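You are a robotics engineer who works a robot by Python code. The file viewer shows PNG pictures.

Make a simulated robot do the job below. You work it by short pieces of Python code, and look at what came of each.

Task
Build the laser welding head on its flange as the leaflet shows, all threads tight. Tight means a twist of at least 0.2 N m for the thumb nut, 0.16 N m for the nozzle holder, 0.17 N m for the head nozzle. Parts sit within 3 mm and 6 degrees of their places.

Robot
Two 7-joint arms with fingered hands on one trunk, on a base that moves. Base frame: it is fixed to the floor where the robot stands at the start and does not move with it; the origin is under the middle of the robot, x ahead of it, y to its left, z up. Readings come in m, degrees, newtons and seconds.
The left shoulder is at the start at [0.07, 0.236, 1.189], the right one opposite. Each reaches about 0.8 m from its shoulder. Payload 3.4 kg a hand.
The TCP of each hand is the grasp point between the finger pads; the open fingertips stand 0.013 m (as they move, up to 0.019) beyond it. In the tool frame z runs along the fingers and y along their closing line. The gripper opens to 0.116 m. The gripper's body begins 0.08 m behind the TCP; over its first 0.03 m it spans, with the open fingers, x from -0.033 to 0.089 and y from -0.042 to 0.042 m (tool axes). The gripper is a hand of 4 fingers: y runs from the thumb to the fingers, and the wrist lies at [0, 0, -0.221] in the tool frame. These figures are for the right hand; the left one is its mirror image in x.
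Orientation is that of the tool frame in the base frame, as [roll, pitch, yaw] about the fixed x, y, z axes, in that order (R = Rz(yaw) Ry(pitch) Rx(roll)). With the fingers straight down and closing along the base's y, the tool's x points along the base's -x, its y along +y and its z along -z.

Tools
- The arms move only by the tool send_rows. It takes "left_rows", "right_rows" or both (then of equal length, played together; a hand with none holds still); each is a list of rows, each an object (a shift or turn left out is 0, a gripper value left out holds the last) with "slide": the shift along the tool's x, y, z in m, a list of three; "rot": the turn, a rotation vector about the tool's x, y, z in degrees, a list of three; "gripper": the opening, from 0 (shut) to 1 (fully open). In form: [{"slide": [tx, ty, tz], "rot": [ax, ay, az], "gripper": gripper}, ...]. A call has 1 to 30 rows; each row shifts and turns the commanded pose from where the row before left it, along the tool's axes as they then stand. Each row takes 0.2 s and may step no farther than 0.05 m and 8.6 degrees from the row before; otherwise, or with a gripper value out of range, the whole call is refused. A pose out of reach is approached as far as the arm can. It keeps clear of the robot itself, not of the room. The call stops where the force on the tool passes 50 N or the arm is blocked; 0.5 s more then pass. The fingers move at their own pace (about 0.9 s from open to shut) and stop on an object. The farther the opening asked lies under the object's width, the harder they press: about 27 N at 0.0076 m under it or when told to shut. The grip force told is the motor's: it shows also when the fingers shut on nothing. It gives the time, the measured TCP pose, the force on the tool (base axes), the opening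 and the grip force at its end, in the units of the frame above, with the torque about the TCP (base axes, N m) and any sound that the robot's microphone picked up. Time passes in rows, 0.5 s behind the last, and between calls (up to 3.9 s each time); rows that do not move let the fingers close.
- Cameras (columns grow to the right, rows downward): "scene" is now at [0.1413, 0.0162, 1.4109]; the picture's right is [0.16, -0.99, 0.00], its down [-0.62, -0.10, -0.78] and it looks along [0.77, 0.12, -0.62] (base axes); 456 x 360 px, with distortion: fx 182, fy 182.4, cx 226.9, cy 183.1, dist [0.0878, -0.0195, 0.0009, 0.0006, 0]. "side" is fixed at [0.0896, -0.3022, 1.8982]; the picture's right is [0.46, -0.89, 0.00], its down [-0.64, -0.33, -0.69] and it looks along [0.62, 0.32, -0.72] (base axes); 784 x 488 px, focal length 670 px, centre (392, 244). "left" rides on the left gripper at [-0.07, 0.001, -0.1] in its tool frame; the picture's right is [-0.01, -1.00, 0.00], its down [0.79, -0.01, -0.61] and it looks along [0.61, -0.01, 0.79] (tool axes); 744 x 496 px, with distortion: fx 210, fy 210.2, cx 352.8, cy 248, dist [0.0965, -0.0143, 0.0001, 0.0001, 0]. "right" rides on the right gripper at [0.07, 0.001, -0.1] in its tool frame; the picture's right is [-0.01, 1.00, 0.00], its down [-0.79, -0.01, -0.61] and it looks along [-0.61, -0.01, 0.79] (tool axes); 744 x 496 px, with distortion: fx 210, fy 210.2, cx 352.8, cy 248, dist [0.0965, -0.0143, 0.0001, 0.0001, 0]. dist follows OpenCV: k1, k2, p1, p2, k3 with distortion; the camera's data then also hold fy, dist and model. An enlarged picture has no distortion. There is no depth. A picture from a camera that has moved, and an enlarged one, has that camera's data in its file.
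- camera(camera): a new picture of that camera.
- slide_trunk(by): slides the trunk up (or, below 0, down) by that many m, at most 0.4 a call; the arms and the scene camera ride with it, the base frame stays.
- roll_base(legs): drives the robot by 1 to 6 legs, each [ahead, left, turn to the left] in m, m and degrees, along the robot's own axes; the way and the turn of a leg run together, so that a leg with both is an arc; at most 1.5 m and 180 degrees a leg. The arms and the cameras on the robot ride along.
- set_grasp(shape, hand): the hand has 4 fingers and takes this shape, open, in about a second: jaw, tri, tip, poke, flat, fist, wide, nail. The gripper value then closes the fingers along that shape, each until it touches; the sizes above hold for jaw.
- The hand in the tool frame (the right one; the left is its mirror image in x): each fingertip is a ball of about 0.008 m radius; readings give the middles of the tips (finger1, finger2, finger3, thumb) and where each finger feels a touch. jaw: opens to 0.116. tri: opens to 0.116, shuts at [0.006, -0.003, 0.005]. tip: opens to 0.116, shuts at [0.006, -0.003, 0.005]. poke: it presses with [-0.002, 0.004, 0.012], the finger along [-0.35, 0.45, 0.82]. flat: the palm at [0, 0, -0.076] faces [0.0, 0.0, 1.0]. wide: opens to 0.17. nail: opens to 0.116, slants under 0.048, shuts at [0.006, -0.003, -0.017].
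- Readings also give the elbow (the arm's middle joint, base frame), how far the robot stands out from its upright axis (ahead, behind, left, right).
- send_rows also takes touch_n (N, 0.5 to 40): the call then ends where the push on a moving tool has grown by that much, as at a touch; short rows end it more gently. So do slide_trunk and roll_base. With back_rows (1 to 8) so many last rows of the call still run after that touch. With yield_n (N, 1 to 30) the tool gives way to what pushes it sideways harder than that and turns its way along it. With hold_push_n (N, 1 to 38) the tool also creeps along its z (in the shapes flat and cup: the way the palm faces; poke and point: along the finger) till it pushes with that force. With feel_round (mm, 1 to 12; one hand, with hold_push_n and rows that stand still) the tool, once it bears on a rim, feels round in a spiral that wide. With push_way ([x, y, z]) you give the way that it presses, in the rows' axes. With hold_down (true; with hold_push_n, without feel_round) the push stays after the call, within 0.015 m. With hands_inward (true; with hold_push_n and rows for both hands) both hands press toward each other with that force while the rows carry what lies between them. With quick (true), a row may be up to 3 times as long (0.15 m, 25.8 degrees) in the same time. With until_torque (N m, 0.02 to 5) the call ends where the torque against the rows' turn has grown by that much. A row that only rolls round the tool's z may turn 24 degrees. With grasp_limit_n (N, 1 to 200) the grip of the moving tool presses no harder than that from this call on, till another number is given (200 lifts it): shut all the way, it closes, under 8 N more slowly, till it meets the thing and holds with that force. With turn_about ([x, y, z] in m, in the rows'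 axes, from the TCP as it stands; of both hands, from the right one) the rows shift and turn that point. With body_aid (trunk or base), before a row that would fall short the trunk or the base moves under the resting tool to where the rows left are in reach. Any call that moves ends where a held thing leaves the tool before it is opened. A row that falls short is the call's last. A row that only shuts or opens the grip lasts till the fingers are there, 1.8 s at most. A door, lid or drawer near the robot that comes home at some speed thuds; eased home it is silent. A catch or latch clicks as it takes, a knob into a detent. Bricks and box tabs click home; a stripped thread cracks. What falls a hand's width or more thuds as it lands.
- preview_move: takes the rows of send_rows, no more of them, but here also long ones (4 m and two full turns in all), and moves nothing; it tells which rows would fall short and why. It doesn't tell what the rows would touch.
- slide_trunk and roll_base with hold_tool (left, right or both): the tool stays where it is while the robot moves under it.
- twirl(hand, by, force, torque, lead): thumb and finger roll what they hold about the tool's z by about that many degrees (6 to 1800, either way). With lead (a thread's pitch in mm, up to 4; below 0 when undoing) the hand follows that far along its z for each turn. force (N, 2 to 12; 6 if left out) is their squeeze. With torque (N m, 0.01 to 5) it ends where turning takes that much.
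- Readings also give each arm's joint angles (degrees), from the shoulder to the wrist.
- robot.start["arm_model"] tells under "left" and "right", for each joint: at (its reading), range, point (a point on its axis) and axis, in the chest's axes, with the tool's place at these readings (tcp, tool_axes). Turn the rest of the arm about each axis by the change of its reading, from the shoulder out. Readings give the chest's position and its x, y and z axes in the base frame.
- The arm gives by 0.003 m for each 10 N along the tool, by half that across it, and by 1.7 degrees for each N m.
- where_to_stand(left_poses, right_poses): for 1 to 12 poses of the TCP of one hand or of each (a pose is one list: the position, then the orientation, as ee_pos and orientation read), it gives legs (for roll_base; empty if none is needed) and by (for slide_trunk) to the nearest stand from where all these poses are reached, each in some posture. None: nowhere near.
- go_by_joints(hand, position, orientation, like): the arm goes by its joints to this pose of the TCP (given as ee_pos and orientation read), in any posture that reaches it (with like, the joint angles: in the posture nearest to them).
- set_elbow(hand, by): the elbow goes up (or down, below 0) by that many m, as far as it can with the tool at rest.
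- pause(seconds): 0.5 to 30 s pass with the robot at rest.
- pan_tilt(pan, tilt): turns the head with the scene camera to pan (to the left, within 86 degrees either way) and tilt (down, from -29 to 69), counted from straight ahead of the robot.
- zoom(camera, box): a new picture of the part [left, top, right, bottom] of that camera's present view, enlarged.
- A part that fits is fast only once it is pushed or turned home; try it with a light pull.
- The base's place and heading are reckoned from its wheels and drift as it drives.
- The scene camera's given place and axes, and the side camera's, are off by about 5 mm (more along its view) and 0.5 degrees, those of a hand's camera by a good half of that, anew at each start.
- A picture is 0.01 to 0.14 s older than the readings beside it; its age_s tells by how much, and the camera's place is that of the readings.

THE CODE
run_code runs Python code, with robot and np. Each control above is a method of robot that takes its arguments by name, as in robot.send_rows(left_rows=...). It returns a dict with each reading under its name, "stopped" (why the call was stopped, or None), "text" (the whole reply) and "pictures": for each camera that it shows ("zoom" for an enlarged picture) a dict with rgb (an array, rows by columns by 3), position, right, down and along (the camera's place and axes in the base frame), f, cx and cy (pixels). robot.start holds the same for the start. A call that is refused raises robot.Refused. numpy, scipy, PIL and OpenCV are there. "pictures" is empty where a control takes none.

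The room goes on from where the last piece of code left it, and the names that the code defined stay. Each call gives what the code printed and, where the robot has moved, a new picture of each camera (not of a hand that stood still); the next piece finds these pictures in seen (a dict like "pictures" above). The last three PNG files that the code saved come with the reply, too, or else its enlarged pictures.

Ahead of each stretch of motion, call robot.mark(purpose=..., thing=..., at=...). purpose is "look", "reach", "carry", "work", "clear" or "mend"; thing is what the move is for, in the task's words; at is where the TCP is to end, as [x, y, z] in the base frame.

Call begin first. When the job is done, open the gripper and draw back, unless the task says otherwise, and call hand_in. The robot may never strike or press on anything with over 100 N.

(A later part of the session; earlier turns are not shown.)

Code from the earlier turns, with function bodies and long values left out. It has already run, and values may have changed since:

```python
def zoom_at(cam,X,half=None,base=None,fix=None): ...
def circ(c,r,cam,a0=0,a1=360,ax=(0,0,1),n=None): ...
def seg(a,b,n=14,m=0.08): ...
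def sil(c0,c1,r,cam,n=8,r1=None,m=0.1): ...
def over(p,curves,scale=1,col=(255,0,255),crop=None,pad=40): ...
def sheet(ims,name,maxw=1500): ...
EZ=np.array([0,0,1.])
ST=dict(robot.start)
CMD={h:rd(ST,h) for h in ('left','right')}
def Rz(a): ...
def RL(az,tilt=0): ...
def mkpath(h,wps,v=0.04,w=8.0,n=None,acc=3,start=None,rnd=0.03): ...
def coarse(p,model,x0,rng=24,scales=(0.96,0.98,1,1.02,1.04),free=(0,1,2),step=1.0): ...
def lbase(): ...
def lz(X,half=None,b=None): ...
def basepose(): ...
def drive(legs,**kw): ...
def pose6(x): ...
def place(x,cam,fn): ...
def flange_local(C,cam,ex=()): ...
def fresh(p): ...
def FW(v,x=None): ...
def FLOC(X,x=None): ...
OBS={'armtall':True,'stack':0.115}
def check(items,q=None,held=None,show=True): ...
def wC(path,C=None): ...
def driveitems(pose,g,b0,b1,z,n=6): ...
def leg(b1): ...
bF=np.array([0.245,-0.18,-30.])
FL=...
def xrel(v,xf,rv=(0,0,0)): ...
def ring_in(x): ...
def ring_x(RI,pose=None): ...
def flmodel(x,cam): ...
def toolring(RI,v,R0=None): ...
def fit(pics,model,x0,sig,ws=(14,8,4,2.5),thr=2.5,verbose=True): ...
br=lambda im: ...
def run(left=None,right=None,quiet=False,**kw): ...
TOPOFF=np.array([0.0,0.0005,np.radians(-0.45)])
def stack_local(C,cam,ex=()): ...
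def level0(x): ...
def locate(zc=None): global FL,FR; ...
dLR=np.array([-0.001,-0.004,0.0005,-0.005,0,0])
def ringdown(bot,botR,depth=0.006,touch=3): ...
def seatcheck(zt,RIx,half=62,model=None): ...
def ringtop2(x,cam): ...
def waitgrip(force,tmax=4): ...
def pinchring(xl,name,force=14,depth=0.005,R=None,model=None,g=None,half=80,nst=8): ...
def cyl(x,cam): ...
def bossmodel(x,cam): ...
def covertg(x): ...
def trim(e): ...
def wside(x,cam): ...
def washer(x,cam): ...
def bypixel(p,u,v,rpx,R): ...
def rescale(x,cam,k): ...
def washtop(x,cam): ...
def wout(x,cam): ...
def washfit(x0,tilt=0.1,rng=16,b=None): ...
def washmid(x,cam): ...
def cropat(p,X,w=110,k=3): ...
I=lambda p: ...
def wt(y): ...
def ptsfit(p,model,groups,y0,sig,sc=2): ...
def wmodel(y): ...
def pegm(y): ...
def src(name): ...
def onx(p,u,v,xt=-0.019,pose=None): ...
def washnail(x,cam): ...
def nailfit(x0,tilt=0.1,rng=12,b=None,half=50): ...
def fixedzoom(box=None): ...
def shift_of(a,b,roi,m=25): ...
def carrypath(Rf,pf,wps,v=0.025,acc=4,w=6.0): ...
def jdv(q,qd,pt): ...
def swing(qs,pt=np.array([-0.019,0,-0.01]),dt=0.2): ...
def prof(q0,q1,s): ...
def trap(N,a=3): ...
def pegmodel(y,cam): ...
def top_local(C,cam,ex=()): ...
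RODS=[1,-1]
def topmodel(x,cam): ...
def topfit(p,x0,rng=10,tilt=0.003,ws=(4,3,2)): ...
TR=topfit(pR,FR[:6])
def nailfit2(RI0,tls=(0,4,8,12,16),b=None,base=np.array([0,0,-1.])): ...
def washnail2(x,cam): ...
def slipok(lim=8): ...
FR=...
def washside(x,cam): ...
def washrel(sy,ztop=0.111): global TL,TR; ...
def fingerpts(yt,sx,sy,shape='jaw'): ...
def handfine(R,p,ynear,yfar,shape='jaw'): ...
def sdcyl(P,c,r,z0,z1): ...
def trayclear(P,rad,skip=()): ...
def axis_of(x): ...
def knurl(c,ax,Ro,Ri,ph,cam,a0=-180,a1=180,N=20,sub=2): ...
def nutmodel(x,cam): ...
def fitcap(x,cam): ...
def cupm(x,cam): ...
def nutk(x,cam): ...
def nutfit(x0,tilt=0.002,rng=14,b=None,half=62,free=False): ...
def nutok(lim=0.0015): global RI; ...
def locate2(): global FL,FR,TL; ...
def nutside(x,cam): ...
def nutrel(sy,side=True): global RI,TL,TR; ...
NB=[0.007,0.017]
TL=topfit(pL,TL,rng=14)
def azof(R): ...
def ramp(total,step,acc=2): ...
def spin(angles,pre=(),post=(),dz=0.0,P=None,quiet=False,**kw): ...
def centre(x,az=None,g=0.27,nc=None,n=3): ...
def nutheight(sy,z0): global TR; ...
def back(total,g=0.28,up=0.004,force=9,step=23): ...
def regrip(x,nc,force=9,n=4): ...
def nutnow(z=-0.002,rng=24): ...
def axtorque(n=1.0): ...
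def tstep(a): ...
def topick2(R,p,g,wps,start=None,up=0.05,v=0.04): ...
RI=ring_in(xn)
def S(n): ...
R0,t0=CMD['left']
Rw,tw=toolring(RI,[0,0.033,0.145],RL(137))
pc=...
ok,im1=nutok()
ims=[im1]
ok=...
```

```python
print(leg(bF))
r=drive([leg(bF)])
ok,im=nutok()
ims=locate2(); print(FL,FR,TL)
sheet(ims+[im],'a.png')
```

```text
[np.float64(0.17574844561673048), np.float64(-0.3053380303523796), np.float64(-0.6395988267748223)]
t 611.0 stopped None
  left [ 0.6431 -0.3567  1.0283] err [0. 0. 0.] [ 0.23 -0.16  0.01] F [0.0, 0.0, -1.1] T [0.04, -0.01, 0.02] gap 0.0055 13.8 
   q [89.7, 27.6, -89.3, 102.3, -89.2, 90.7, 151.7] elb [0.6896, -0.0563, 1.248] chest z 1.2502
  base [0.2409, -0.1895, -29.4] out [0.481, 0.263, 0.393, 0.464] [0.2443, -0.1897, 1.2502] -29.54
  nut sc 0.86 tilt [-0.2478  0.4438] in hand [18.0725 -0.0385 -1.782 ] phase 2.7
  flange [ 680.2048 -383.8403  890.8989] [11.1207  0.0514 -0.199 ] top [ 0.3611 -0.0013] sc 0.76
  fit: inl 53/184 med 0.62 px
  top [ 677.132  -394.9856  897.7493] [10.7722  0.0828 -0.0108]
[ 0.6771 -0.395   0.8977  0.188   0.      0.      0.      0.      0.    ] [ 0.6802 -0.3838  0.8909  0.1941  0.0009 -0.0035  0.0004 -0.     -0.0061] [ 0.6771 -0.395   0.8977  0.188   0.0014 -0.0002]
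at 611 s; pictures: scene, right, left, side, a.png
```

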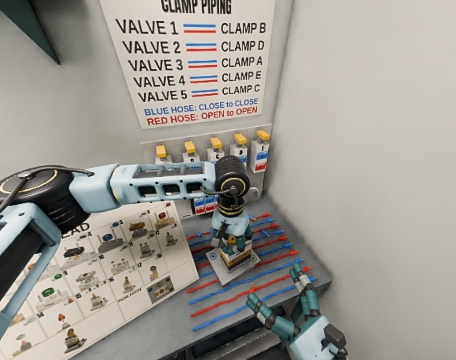

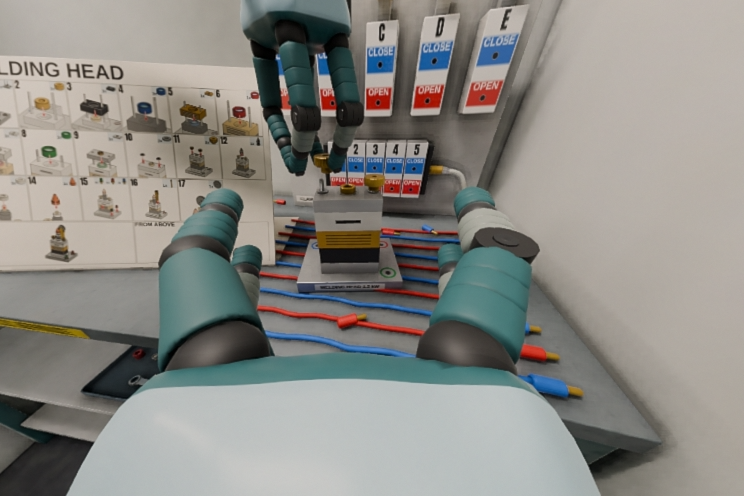

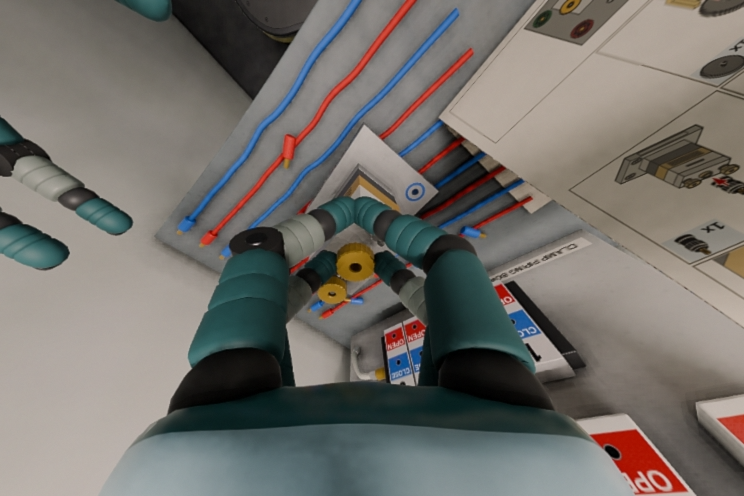

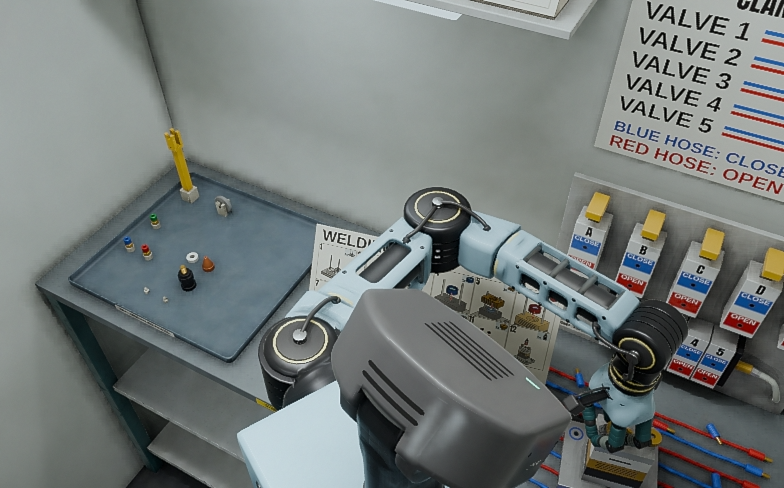

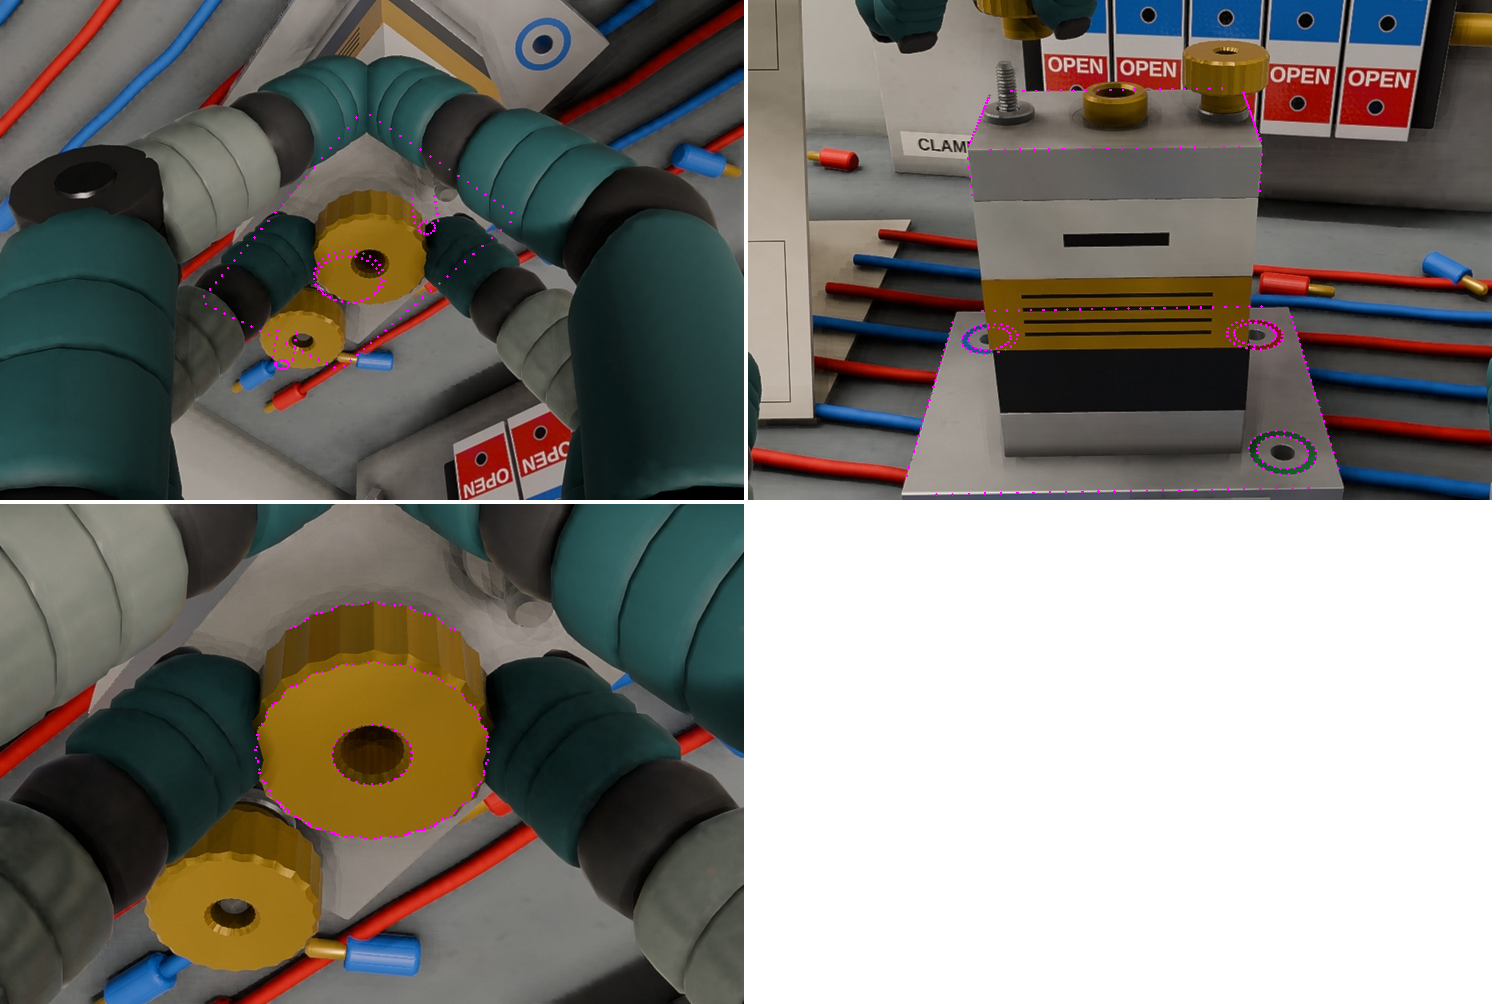

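```python
for n in ['topmodel','topfit','flmodel','flfit','level0','fit','coarse','score','ptsfit','FW','FLOC','xrel','pose6','lbase','lz','zoom_at','inhand']:
    S(n)
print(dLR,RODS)
```

```text
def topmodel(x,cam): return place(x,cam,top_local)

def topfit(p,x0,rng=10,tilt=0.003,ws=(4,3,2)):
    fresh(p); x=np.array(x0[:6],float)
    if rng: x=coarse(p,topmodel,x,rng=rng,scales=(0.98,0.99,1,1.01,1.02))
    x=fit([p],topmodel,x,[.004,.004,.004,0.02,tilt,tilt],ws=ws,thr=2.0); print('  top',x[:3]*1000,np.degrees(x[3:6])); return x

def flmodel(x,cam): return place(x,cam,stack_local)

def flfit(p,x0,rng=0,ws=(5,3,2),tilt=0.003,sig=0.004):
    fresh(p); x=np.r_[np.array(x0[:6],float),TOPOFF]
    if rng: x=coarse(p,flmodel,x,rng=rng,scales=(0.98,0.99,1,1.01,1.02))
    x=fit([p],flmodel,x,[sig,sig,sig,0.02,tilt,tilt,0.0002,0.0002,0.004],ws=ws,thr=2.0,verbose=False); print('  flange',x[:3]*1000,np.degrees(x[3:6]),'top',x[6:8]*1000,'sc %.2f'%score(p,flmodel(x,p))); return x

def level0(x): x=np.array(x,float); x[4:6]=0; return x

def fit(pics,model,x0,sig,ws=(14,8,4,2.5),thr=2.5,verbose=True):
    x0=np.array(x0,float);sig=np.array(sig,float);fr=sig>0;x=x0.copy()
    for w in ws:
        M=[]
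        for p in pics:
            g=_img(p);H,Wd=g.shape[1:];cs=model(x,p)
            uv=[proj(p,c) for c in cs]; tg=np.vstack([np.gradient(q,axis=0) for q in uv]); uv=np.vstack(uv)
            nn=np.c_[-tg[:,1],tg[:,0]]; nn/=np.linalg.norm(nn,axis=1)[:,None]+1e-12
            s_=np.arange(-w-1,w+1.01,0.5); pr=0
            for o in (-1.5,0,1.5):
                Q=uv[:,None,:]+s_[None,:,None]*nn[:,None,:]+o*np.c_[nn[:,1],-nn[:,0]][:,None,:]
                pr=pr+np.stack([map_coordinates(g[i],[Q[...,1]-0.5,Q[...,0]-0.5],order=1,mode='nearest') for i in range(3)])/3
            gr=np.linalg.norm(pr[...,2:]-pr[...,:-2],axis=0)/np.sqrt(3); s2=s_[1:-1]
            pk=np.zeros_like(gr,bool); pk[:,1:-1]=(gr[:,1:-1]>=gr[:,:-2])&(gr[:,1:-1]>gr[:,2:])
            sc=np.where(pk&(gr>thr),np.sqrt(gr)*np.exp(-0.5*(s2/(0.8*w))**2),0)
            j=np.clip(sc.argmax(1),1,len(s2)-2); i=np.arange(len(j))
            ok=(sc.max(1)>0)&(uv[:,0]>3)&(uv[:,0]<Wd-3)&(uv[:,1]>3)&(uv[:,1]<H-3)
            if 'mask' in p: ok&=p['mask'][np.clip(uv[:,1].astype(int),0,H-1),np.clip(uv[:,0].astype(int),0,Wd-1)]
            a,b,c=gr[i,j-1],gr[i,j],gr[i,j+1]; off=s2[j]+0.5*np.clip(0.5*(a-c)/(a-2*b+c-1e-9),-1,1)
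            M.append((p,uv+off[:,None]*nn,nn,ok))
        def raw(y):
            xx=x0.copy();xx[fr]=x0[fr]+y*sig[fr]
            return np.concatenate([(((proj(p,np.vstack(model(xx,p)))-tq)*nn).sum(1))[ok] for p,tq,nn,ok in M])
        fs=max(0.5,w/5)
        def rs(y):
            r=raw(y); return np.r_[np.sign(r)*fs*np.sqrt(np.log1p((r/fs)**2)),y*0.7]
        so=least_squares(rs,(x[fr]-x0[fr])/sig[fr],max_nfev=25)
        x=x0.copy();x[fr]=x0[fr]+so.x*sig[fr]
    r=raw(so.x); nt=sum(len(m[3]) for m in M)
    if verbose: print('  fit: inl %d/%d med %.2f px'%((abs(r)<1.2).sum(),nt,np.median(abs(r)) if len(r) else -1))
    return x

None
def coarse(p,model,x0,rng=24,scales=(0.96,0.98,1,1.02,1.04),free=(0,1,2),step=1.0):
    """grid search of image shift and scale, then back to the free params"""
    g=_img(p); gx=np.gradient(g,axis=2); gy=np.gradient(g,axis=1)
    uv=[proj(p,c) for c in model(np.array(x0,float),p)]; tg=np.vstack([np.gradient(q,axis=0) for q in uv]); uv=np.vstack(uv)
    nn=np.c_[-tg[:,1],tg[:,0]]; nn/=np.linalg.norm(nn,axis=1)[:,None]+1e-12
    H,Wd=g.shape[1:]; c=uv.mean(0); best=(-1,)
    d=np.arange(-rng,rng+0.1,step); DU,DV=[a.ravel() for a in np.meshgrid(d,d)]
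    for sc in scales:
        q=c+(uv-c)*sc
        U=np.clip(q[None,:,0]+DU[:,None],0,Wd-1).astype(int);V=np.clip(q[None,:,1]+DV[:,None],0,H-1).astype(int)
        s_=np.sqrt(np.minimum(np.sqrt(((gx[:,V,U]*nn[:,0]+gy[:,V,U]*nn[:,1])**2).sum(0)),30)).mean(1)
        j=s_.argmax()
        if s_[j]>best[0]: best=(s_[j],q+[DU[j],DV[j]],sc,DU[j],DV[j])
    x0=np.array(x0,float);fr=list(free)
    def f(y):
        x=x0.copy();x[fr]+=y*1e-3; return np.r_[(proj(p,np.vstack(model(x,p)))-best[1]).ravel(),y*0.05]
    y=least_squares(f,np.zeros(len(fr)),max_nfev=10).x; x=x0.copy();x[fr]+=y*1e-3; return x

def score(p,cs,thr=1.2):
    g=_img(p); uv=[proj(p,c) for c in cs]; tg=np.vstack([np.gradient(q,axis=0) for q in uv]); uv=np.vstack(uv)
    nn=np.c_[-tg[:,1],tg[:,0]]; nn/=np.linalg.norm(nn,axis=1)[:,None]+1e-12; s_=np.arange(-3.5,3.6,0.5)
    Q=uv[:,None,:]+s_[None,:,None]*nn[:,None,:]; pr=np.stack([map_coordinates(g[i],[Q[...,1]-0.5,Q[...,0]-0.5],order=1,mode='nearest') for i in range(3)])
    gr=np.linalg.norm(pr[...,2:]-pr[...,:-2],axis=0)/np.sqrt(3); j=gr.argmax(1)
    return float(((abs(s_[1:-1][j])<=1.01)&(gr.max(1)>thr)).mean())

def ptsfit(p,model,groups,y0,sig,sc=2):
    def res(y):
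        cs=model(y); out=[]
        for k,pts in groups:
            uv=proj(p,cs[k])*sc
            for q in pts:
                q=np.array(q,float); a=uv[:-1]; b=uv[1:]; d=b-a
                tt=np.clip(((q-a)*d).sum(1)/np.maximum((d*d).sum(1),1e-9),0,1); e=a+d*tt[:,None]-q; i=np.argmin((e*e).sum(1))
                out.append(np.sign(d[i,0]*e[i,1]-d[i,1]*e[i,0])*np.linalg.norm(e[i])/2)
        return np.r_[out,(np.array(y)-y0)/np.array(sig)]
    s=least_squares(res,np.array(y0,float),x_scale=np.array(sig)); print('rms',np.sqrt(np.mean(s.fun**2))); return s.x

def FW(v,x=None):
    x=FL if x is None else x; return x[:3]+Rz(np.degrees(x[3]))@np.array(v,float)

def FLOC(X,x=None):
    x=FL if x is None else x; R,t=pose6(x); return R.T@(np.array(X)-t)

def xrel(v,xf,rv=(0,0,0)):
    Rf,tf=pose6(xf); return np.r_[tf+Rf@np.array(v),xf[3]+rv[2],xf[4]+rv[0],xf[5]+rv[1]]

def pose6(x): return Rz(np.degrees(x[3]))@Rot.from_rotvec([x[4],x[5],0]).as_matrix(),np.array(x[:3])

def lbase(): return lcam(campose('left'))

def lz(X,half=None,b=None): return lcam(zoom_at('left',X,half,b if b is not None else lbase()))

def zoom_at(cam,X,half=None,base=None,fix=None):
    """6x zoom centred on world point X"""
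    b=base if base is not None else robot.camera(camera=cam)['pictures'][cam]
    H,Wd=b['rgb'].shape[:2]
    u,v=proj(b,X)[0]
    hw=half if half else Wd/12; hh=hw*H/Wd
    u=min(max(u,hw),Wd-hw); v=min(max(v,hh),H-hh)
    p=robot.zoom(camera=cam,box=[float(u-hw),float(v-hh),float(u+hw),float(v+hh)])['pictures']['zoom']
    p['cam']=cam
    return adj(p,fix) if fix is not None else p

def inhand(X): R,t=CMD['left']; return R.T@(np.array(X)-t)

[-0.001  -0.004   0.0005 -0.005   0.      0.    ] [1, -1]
at 611 s; pictures: none, as the robot has not moved
```

```python
S('top_local'); S('stack_local'); S('place'); S('fresh'); S('_img'); S('circ'); S('seg'); S('sil'); S('over'); S('lcam');S('campose')
x0=level0(FR[:6]+dLR)
b=lbase(); pL=lz(FW([0,0.02,0.07],x0),half=130,b=b)
im=over(pL,topmodel(x0,pL)+flmodel(np.r_[x0,TOPOFF],pL))
br(im).resize((1488,992)).save('a.png')
```

```text
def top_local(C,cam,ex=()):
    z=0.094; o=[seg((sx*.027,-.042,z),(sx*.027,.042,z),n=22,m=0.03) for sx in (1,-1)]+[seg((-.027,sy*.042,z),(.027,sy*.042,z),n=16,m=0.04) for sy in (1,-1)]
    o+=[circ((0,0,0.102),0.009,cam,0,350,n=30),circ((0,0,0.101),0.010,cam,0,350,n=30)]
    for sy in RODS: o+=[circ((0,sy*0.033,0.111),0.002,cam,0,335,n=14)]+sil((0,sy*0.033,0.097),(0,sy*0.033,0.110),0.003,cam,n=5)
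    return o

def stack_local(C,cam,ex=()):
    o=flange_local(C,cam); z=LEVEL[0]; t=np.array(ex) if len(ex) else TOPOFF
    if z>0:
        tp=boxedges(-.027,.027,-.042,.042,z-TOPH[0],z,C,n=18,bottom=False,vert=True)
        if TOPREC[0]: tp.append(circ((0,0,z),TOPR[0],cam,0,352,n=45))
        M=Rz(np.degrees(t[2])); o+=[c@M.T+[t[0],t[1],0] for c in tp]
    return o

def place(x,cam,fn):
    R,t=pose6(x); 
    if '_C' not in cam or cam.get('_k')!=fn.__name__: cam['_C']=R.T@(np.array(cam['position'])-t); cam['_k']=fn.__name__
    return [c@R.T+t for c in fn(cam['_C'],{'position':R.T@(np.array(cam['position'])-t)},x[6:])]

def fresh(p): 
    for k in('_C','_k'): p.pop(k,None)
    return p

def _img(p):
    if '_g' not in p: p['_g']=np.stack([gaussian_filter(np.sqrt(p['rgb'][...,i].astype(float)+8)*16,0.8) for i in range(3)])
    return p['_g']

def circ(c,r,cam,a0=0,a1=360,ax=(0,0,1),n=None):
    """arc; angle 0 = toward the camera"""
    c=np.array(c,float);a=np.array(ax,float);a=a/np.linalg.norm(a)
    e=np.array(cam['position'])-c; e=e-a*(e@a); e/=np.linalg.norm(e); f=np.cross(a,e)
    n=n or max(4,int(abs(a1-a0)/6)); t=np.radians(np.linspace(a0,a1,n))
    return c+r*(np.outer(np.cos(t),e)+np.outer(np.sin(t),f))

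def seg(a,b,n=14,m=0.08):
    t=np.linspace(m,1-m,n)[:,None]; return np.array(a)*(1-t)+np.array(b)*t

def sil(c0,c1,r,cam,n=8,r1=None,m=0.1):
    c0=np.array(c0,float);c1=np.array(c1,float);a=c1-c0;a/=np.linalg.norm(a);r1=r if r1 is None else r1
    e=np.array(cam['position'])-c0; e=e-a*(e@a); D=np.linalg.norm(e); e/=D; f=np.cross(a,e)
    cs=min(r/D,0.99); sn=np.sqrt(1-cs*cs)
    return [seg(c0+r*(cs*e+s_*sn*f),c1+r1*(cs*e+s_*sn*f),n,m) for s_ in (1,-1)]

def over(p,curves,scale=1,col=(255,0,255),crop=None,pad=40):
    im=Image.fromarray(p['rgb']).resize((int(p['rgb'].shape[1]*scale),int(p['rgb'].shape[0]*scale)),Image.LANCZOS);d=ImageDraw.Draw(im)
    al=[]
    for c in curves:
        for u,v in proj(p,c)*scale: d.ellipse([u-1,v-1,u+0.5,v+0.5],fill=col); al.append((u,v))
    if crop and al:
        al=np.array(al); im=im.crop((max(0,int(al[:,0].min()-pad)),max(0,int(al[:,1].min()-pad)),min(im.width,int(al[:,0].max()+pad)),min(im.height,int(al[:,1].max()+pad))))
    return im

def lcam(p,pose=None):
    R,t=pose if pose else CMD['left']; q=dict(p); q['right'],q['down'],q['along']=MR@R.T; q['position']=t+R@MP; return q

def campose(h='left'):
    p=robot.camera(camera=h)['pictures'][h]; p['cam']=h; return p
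at 611 s; pictures: a.png
```

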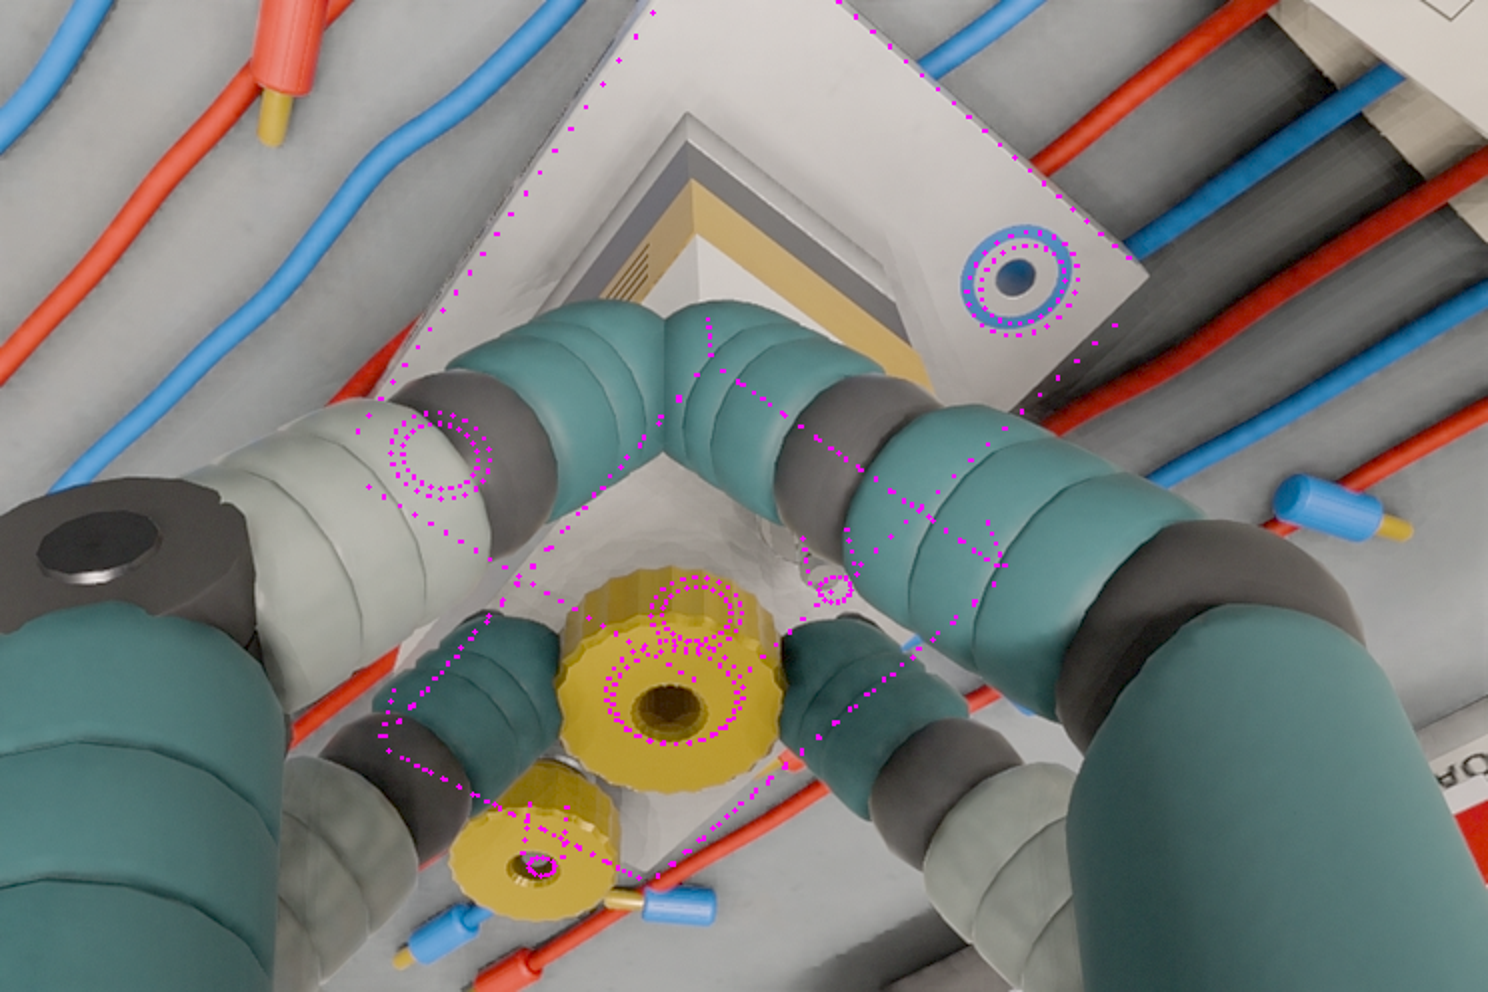

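```python
import cv2
def camrays(p,pts,sc=2):
    pts=np.array(pts,float)/sc; return np.c_[(pts[:,0]-p['cx'])/p['f'],(pts[:,1]-p['cy'])/p['f']]
def setmask(p,polys,grow=3):
    m=np.zeros(p['rgb'].shape[:2],np.uint8)
    for P in polys: cv2.fillPoly(m,[np.round(P*p['f']+[p['cx'],p['cy']]).astype(np.int32)],1)
    m=cv2.dilate(m,np.ones((2*grow+1,2*grow+1),np.uint8)); p['mask']=m==0; return p
polys=[[(-400,560),(0,515),(200,468),(300,410),(400,395),(445,365),(520,318),(600,297),(665,312),(720,297),(800,318),(890,375),(940,403),(1000,405),(1120,465),(1200,515),(1280,522),(1360,600),(1420,720),(1900,1500),(1070,1500),(1070,780),(1060,720),(960,660),(850,590),(835,560),(780,520),(665,458),(555,520),(495,560),(400,650),(290,715),(290,1500),(-400,1500)],
 [(280,750),(375,700),(420,650),(490,608),(560,625),(600,580),(670,563),(740,580),(782,630),(850,612),(930,655),(970,712),(1075,770),(1075,1100),(950,950),(870,825),(785,740),(740,780),(670,797),(600,775),(560,735),(470,820),(415,880),(290,1000)]]
MASKF=[camrays(pL,P) for P in polys]
def top2_local(C,cam,ex=()):
    z=0.094; o=[seg((sx*.027,-.042,z),(sx*.027,.042,z),n=22,m=0.03) for sx in (1,-1)]+[seg((-.027,sy*.042,z),(.027,sy*.042,z),n=16,m=0.04) for sy in (1,-1)]
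    if BOSSVIS[0]: o+=[circ((0,0,0.102),0.009,cam,0,350,n=30),circ((0,0,0.101),0.010,cam,0,350,n=30)]
    for sy in (1,-1):
        if sy in NUTS:
            o+=[circ((0,sy*0.033,NUTS[sy]),0.0121,cam,0,352,n=45),circ((0,sy*0.033,NUTS[sy]),0.0041,cam,0,340,n=18)]
        else: o+=[circ((0,sy*0.033,0.111),0.002,cam,0,335,n=14)]+sil((0,sy*0.033,0.097),(0,sy*0.033,0.110),0.003,cam,n=5)
    return o
BOSSVIS=[True]; NUTS={-1:0.1135}
S('flange_local')
def top2model(x,cam): return place(x,cam,top2_local)
def top3_local(C,cam,ex=()):
    o=top2_local(C,cam); f=flange_local(C,cam); return o+[f[i] for i in FLSEL]
f=flange_local(np.zeros(3),{'position':np.array([0,0,1.])}); print([(i,len(c),np.round(c.mean(0)*1000)) for i,c in enumerate(f)])
```

```text
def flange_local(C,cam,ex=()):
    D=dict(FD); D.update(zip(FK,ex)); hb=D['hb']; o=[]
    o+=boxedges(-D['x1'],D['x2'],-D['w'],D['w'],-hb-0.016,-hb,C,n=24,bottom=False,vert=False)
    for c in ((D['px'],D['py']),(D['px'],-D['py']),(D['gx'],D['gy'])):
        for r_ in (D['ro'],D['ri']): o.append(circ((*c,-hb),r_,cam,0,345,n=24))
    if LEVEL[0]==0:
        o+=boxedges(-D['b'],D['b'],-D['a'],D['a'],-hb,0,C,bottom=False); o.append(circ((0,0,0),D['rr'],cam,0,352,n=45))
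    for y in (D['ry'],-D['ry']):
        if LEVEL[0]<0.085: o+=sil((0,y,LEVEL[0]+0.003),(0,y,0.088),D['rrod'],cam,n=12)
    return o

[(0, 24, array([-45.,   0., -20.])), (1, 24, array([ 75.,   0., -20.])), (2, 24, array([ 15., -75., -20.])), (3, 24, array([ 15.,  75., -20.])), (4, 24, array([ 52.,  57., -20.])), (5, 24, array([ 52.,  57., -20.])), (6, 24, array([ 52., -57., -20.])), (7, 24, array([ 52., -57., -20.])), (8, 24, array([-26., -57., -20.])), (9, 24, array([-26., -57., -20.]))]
at 611 s; pictures: none, as the robot has not moved
```

```python
FLSEL=[0,1,3,4,5]; BOSSVIS[0]=False
def top3model(x,cam): return place(x,cam,top3_local)
def top3fit(p,x0,ws=(7,5,3,2),tilt=0.003):
    fresh(p); x=fit([p],top3model,np.array(x0[:6],float),[.004,.004,.004,0.02,tilt,tilt],ws=ws,thr=2.0); print('  top3',x[:3]*1000,np.degrees(x[3:6])); return x
setmask(pL,MASKF); TL=top3fit(pL,x0)
im=over(pL,top3model(TL,pL)); 
br(im).resize((1488,992)).save('a.png'); print(TL-FR[:6])
```

```text
fit: inl 172/283 med 0.14 px
  top3 [ 677.795  -388.3493  890.0174] [11.1472 -0.0149  0.0128]
[-0.0024 -0.0045 -0.0009  0.0005 -0.0012  0.0037]
at 611 s; pictures: a.png
```

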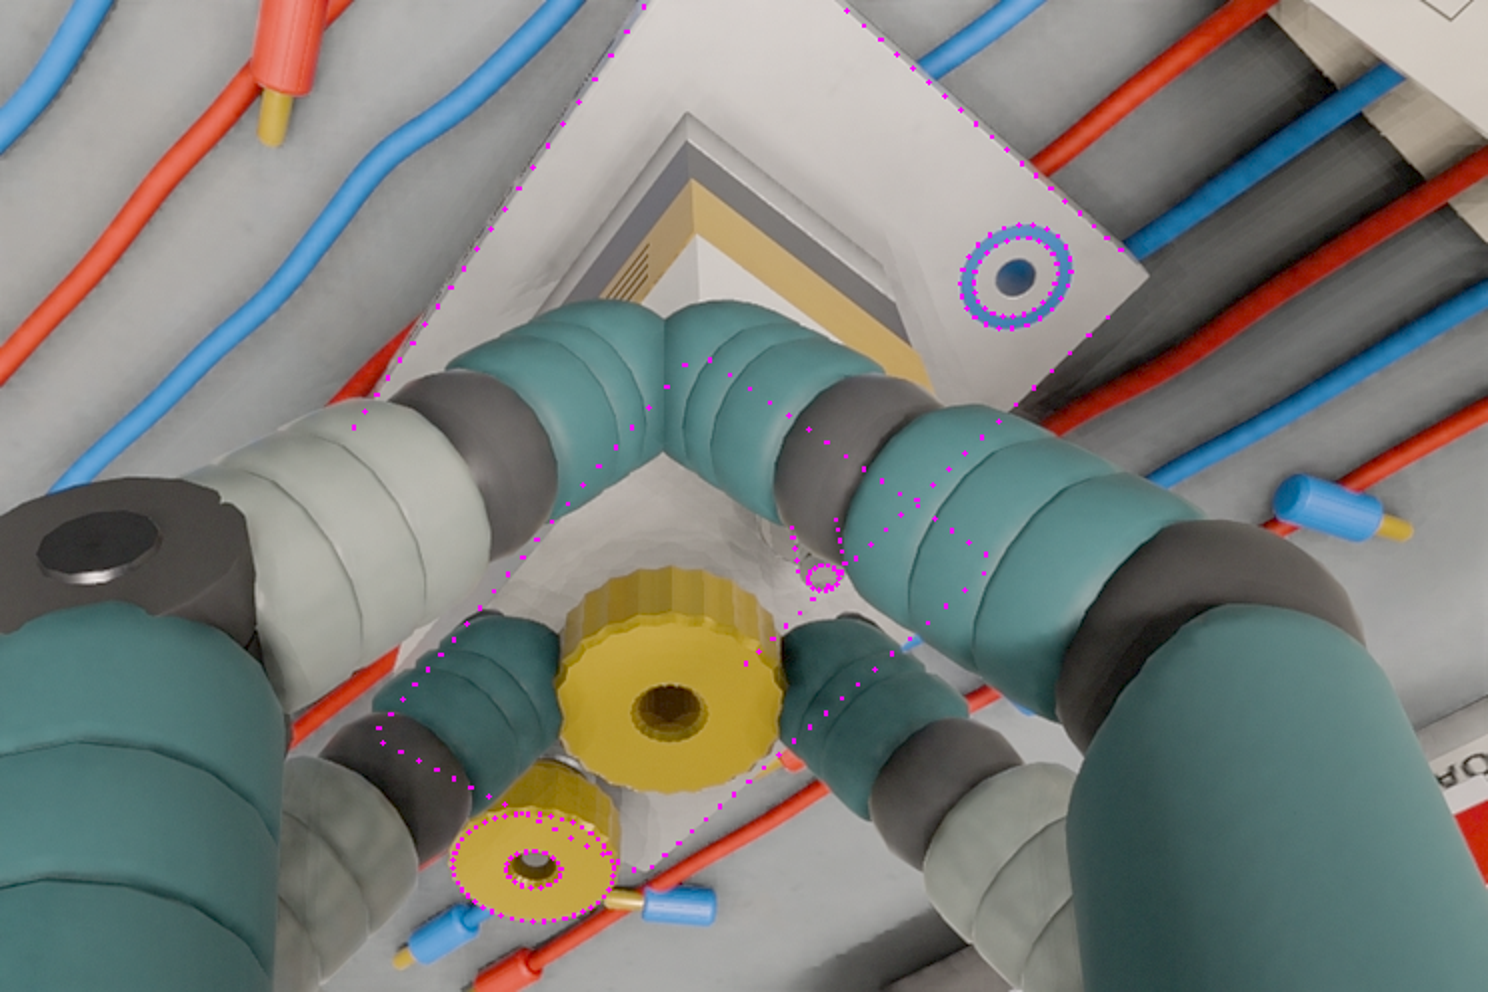

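```python
FL[:4]=TL[:4]; FL[4:]=0
R1,t1=toolring(RI,[0,0.033,0.131],RL(147))
print(R1.T@EZ,t1,CMD['left'][1])
pa=mkpath('left',[(R1,t1+[0,0,0.006]),(R1,t1)],v=0.012,w=5,rnd=0.008)
q=check(wC(pa))
print([np.round(FLOC(p[1]+p[0]@RI[1])*1000,1) for p in pa])
for az in (150,100,0,-100,-150,-165):
    Ra=RL(az); ta=FW([0,0.033,0.118])-Ra@RI[1]
```

```text
[-0.027   0.0073 -0.9996] [ 0.6562 -0.3461  1.0197] [ 0.6431 -0.3567  1.0283]
n 5 ik err 0.0 dq 3 qmin [ 89.  28. -90. 102. -90.  90. 152.] qmax [ 89.  30. -89. 102. -89.  90. 158.] end [ 89.  30. -90. 102. -90.  90. 158.] 
   {'hand-stack': (0.002, 4)}
[array([-14.8,  24.5, 139.4]), array([ -9.6,  27.5, 138.5]), array([ -2.7,  31.4, 137.4]), array([ -0. ,  33. , 133.9]), array([  0.,  33., 131.])]
at 611 s; pictures: none, as the robot has not moved
```

```python
r=run(left=pa)
def nutrel2(sy):
    global TL,TR,RI
    b=lbase(); pL=lz(FW([0,0.02,0.07],TL),half=150,b=b); setmask(pL,MASKF); TL=top3fit(pL,level0(TL),ws=(6,4,3,2))
    xa,p=nutfit(ring_x(RI),tilt=0.05,b=b); RI=ring_in(xa); Rf=pose6(TL)[0]; ax=Rf.T@axis_of(xa); v=FLOC(xa[:3],TL)-np.array([0,sy*0.033,0]); print('L: nut top',v*1000,'bottom',(v-ax*NB[1])*1000,'tilt',np.degrees(ax[:2]))
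    pR=zoom_at('right',FW([0,0,0.10],FR),half=45); fresh(pR); BOSSVIS[0]=True; TR=fit([pR],top2model,FR[:6],[.004,.004,.004,0.02,.003,.003],ws=(6,4,3,2),thr=2.0)
    pr=zoom_at('right',FW(v+[0,sy*0.033,-0.012],TR),half=25); a2=pose6(TR)[0]@ax
    x=np.r_[xrel(v+np.array([0,sy*0.033,0]),TR)[:3],xa[3:7],a2[:2]/a2[2]]
    ims=[br(over(pr,nutside(x,pr)+top2model(TR,pr))),over(pR,top2model(TR,pR))]; BOSSVIS[0]=False
    return xa,v,ax,x,pr,[over(pL,top3model(TL,pL)+nutmodel(xa,pL)),over(p,nutk(xa,p))]+ims
xa,v,ax,xr,pr,ims=nutrel2(1)
sheet(ims,'a.png')
```

```text
t 612.6 stopped None
  left [ 0.656  -0.3453  1.0222] err [-0.2  0.8  2.5] [-0.18 -0.3   0.11] F [-0.1, -0.1, -1.1] T [0.0, -0.03, 0.01] gap 0.0055 14.3 
   q [88.9, 30.2, -89.7, 102.3, -89.9, 89.9, 158.8] elb [0.6946, -0.0426, 1.2436] chest z 1.2504
  > left joints allow a turn about the tool's z of: [330.0, -10.0]
  fit: inl 104/283 med 0.09 px
  top3 [ 676.8404 -386.7295  889.4898] [10.9642  0.0994 -0.0835]
  nut sc 0.85 tilt [-0.2483 -0.1636] in hand [17.9899 -0.0461 -1.8909] phase 12.1
L: nut top [  0.664   -1.4823 131.5833] bottom [  0.7208  -1.4781 114.5834] tilt [-0.1914 -0.0139]
  fit: inl 160/223 med 0.42 px
at 613 s; pictures: scene, left, side, a.png
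```

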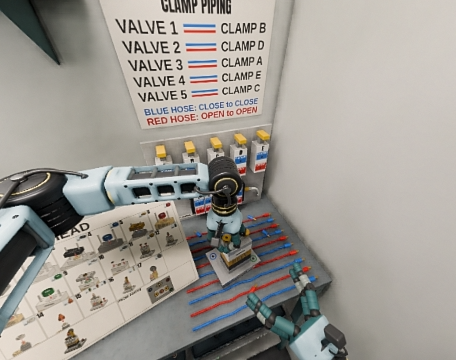

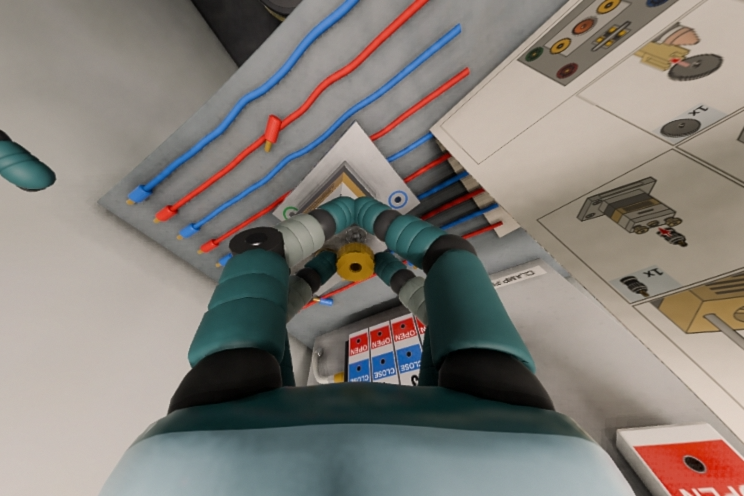

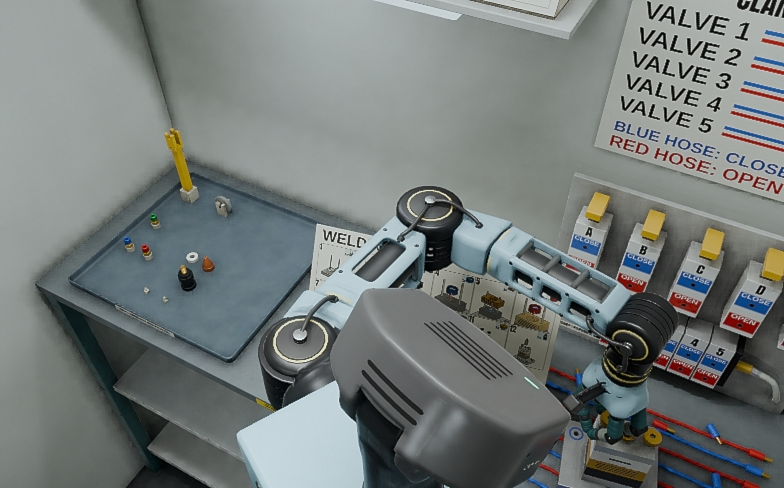

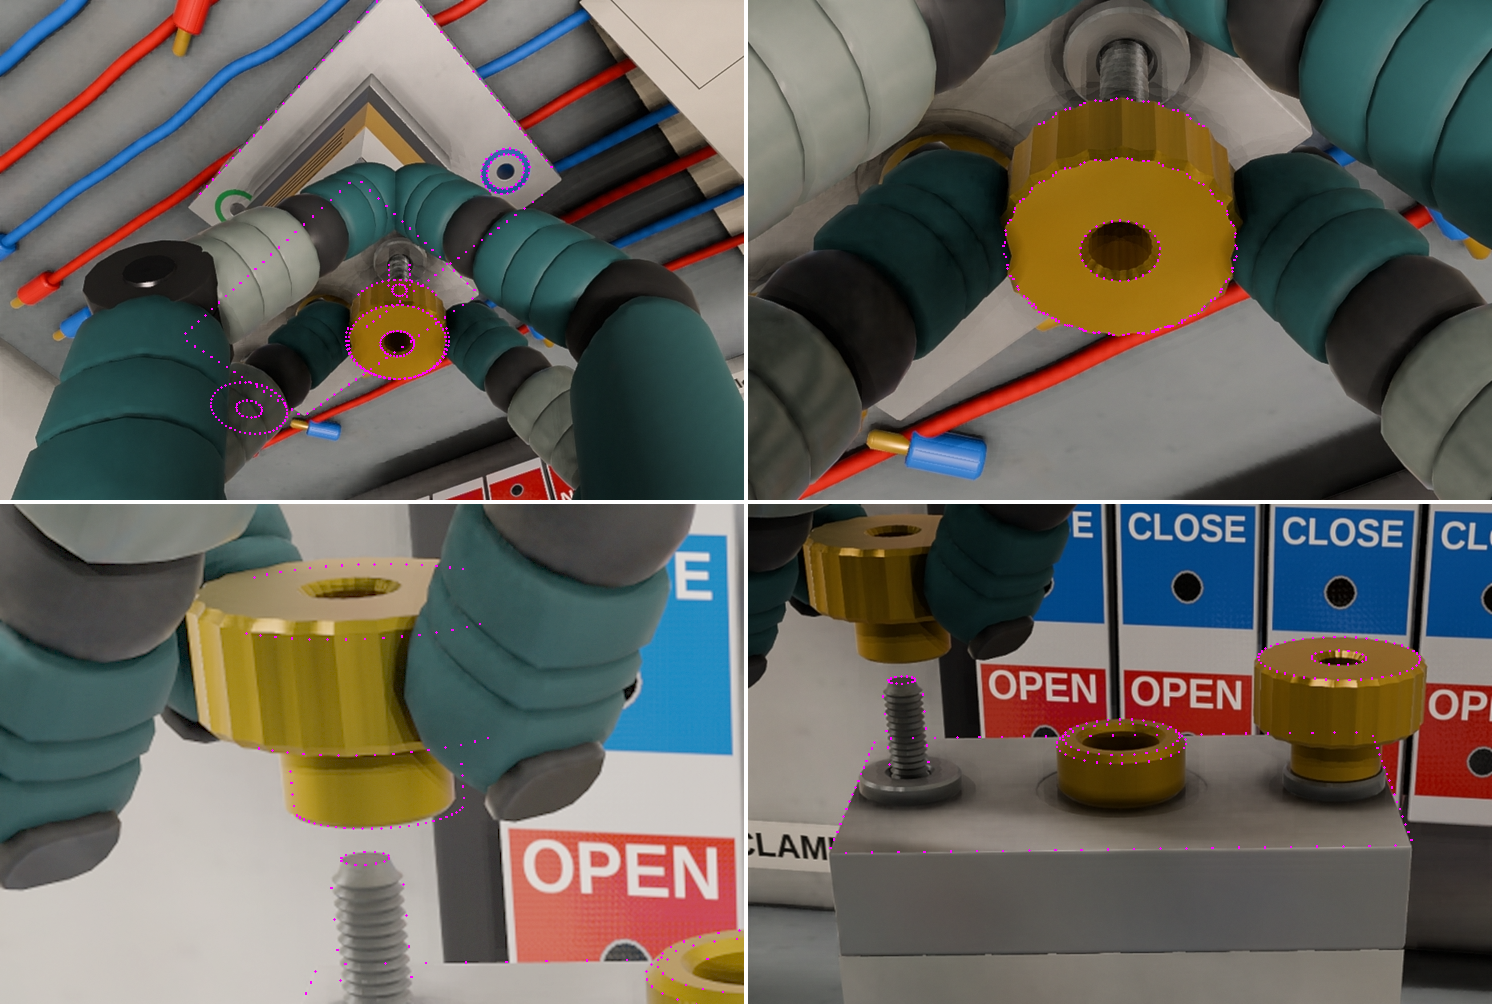

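```python
b=lbase(); p=lz(FW([0,0.033,0.112],TL),half=50,b=b); setmask(p,MASKF)
def rodm(x,cam):
    c=x[:3]; return sil(c-EZ*0.013,c-EZ*0.003,x[3],cam,n=10)+[circ(c-EZ*0.0148,x[4],cam,0,355,n=50),circ(c-EZ*0.0148,x[5],cam,-100,100,n=16)]
x=np.r_[FW([0,0.033,0.111],TL),0.0029,0.0083,0.0037]
x=fit([p],rodm,x,[.002,.002,0,.0002,.0005,.0005],ws=(8,5,3,2),thr=1.5); print(FLOC(x[:3],TL)*1000,x[3:]*1000)
d=Rz(-np.degrees(TL[3]))@(xa[:3]-axis_of(xa)*NB[1]-x[:3]); print('nut bottom rel rod tip (left cam)',d*1000)
xr2=coarse(pr,nutside,xr,rng=16,scales=(1,),free=(1,2)); xr2=fit([pr],nutside,xr2,[0,.002,.002,0,0,0,0,0.002,0.002],ws=(3,2),thr=1.5)
def rodm2(x,cam):
    c=x[:3]; return sil(c-EZ*0.010,c-EZ*0.002,x[3],cam,n=14)+[circ(c,0.002,cam,0,335,n=14)]
y=fit([pr],rodm2,np.r_[xrel([0,0.033,0.111],TR)[:3],0.0029],[0,.002,.002,.0002],ws=(5,3,2),thr=1.5)
d2=Rz(-np.degrees(TR[3]))@(xr2[:3]-axis_of(xr2)*NB[1]-y[:3]); print('right cam',d2*1000)
rayR=Rz(-np.degrees(TR[3]))@(y[:3]-pr['position']); rayL=Rz(-np.degrees(TL[3]))@(x[:3]-p['position']); print(rayR,rayL)
A=np.array([[-rayL[1],rayL[0]],[-rayR[1],rayR[0]]]); A/=np.linalg.norm(A,axis=1)[:,None]
e=np.linalg.solve(A,[A[0]@d[:2],A[1]@d2[:2]]); print('combined',e*1000)
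sheet([over(p,rodm(x,p)+nutmodel(xa,p)),br(over(pr,nutside(xr2,pr)+rodm2(y,pr)))],'a.png')
```

```text
fit: inl 43/86 med 0.56 px
[  0.0352  33.127  110.9427] [3.0959 8.1239 3.2765]
nut bottom rel rod tip (left cam) [ 0.6804 -1.6114  3.6389]
  fit: inl 37/78 med 0.70 px
  fit: inl 36/42 med 0.31 px
right cam [ 0.8956 -0.7702  3.6965]
[ 0.2683  0.0374 -0.0732] [ 0.0634 -0.0578 -0.1203]
combined [-0.0914 -0.9077]
at 613 s; pictures: a.png
```

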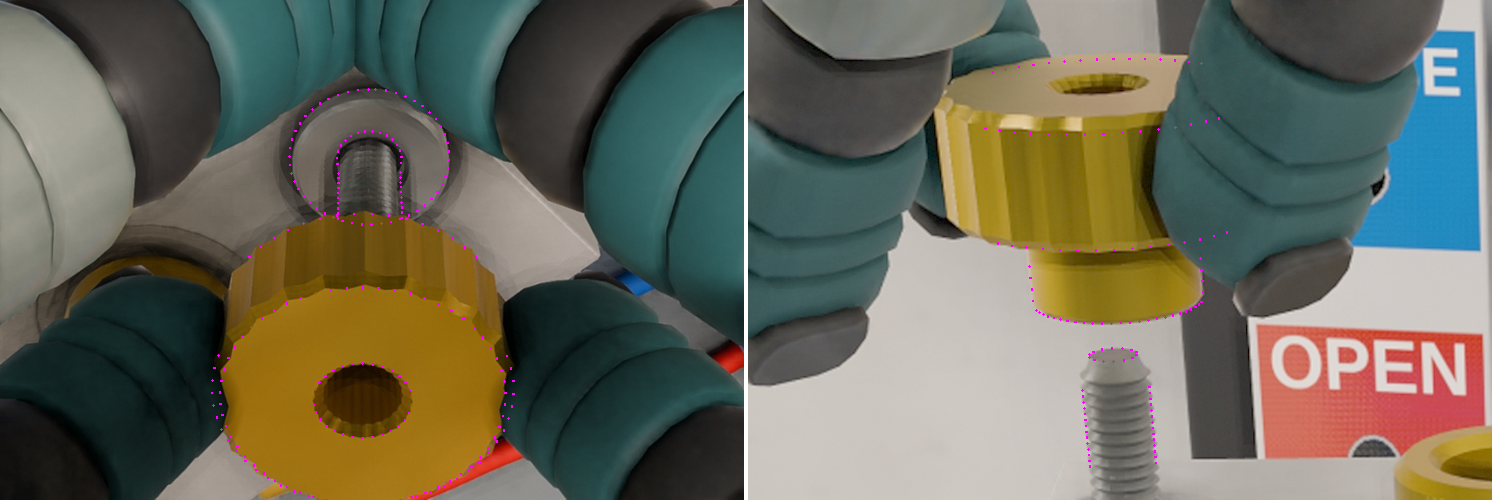

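```python
S('handfine'); S('trayclear'); S('clearance'); S('handpts')
```

```text
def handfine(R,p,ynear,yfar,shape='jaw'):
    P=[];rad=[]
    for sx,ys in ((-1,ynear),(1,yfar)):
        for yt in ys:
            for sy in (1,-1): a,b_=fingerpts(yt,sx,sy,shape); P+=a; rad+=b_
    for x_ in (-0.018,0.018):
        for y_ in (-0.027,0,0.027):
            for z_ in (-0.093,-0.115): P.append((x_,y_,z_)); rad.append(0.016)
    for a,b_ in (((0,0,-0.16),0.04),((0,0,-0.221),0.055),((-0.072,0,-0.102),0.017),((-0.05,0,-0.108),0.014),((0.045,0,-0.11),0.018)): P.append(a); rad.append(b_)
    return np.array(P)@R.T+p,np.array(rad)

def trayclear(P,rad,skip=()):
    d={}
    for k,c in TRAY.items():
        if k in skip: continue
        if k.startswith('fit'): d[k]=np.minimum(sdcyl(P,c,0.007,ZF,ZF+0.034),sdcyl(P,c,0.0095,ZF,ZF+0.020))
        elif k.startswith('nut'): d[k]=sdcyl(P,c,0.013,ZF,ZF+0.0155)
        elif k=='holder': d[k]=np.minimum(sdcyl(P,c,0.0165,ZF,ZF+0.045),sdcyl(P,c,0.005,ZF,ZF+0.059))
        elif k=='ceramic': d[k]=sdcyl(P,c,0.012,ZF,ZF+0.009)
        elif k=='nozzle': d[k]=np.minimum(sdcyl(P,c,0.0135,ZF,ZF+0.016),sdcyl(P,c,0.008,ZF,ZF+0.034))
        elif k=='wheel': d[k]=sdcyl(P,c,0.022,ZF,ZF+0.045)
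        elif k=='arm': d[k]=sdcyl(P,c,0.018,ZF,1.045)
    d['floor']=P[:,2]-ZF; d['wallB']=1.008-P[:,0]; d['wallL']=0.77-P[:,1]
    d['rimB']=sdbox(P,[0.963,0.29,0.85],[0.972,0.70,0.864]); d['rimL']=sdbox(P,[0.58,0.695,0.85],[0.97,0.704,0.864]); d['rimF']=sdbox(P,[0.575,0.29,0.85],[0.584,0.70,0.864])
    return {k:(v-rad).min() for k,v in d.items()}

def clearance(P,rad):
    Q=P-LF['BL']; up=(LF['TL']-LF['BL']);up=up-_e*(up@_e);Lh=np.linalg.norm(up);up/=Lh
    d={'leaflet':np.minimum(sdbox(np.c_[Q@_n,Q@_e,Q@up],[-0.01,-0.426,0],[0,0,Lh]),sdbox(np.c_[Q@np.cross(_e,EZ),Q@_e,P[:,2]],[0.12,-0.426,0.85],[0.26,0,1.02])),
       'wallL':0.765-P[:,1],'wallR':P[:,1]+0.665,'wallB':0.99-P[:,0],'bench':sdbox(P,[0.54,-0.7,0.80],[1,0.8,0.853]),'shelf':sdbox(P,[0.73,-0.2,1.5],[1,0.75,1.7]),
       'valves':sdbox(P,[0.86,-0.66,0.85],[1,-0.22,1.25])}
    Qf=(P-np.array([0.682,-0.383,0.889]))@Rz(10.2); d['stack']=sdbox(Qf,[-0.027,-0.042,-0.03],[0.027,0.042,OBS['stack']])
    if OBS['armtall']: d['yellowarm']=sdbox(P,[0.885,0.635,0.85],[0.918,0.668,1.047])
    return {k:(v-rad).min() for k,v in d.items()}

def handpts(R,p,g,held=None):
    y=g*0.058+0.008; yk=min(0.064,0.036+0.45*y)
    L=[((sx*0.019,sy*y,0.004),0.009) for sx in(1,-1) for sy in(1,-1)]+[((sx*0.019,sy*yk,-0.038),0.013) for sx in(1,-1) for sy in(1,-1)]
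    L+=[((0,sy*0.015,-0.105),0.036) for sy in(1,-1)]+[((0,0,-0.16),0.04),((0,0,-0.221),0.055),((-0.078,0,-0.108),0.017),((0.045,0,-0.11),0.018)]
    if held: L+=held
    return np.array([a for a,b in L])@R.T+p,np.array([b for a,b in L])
at 613 s; pictures: none, as the robot has not moved
```

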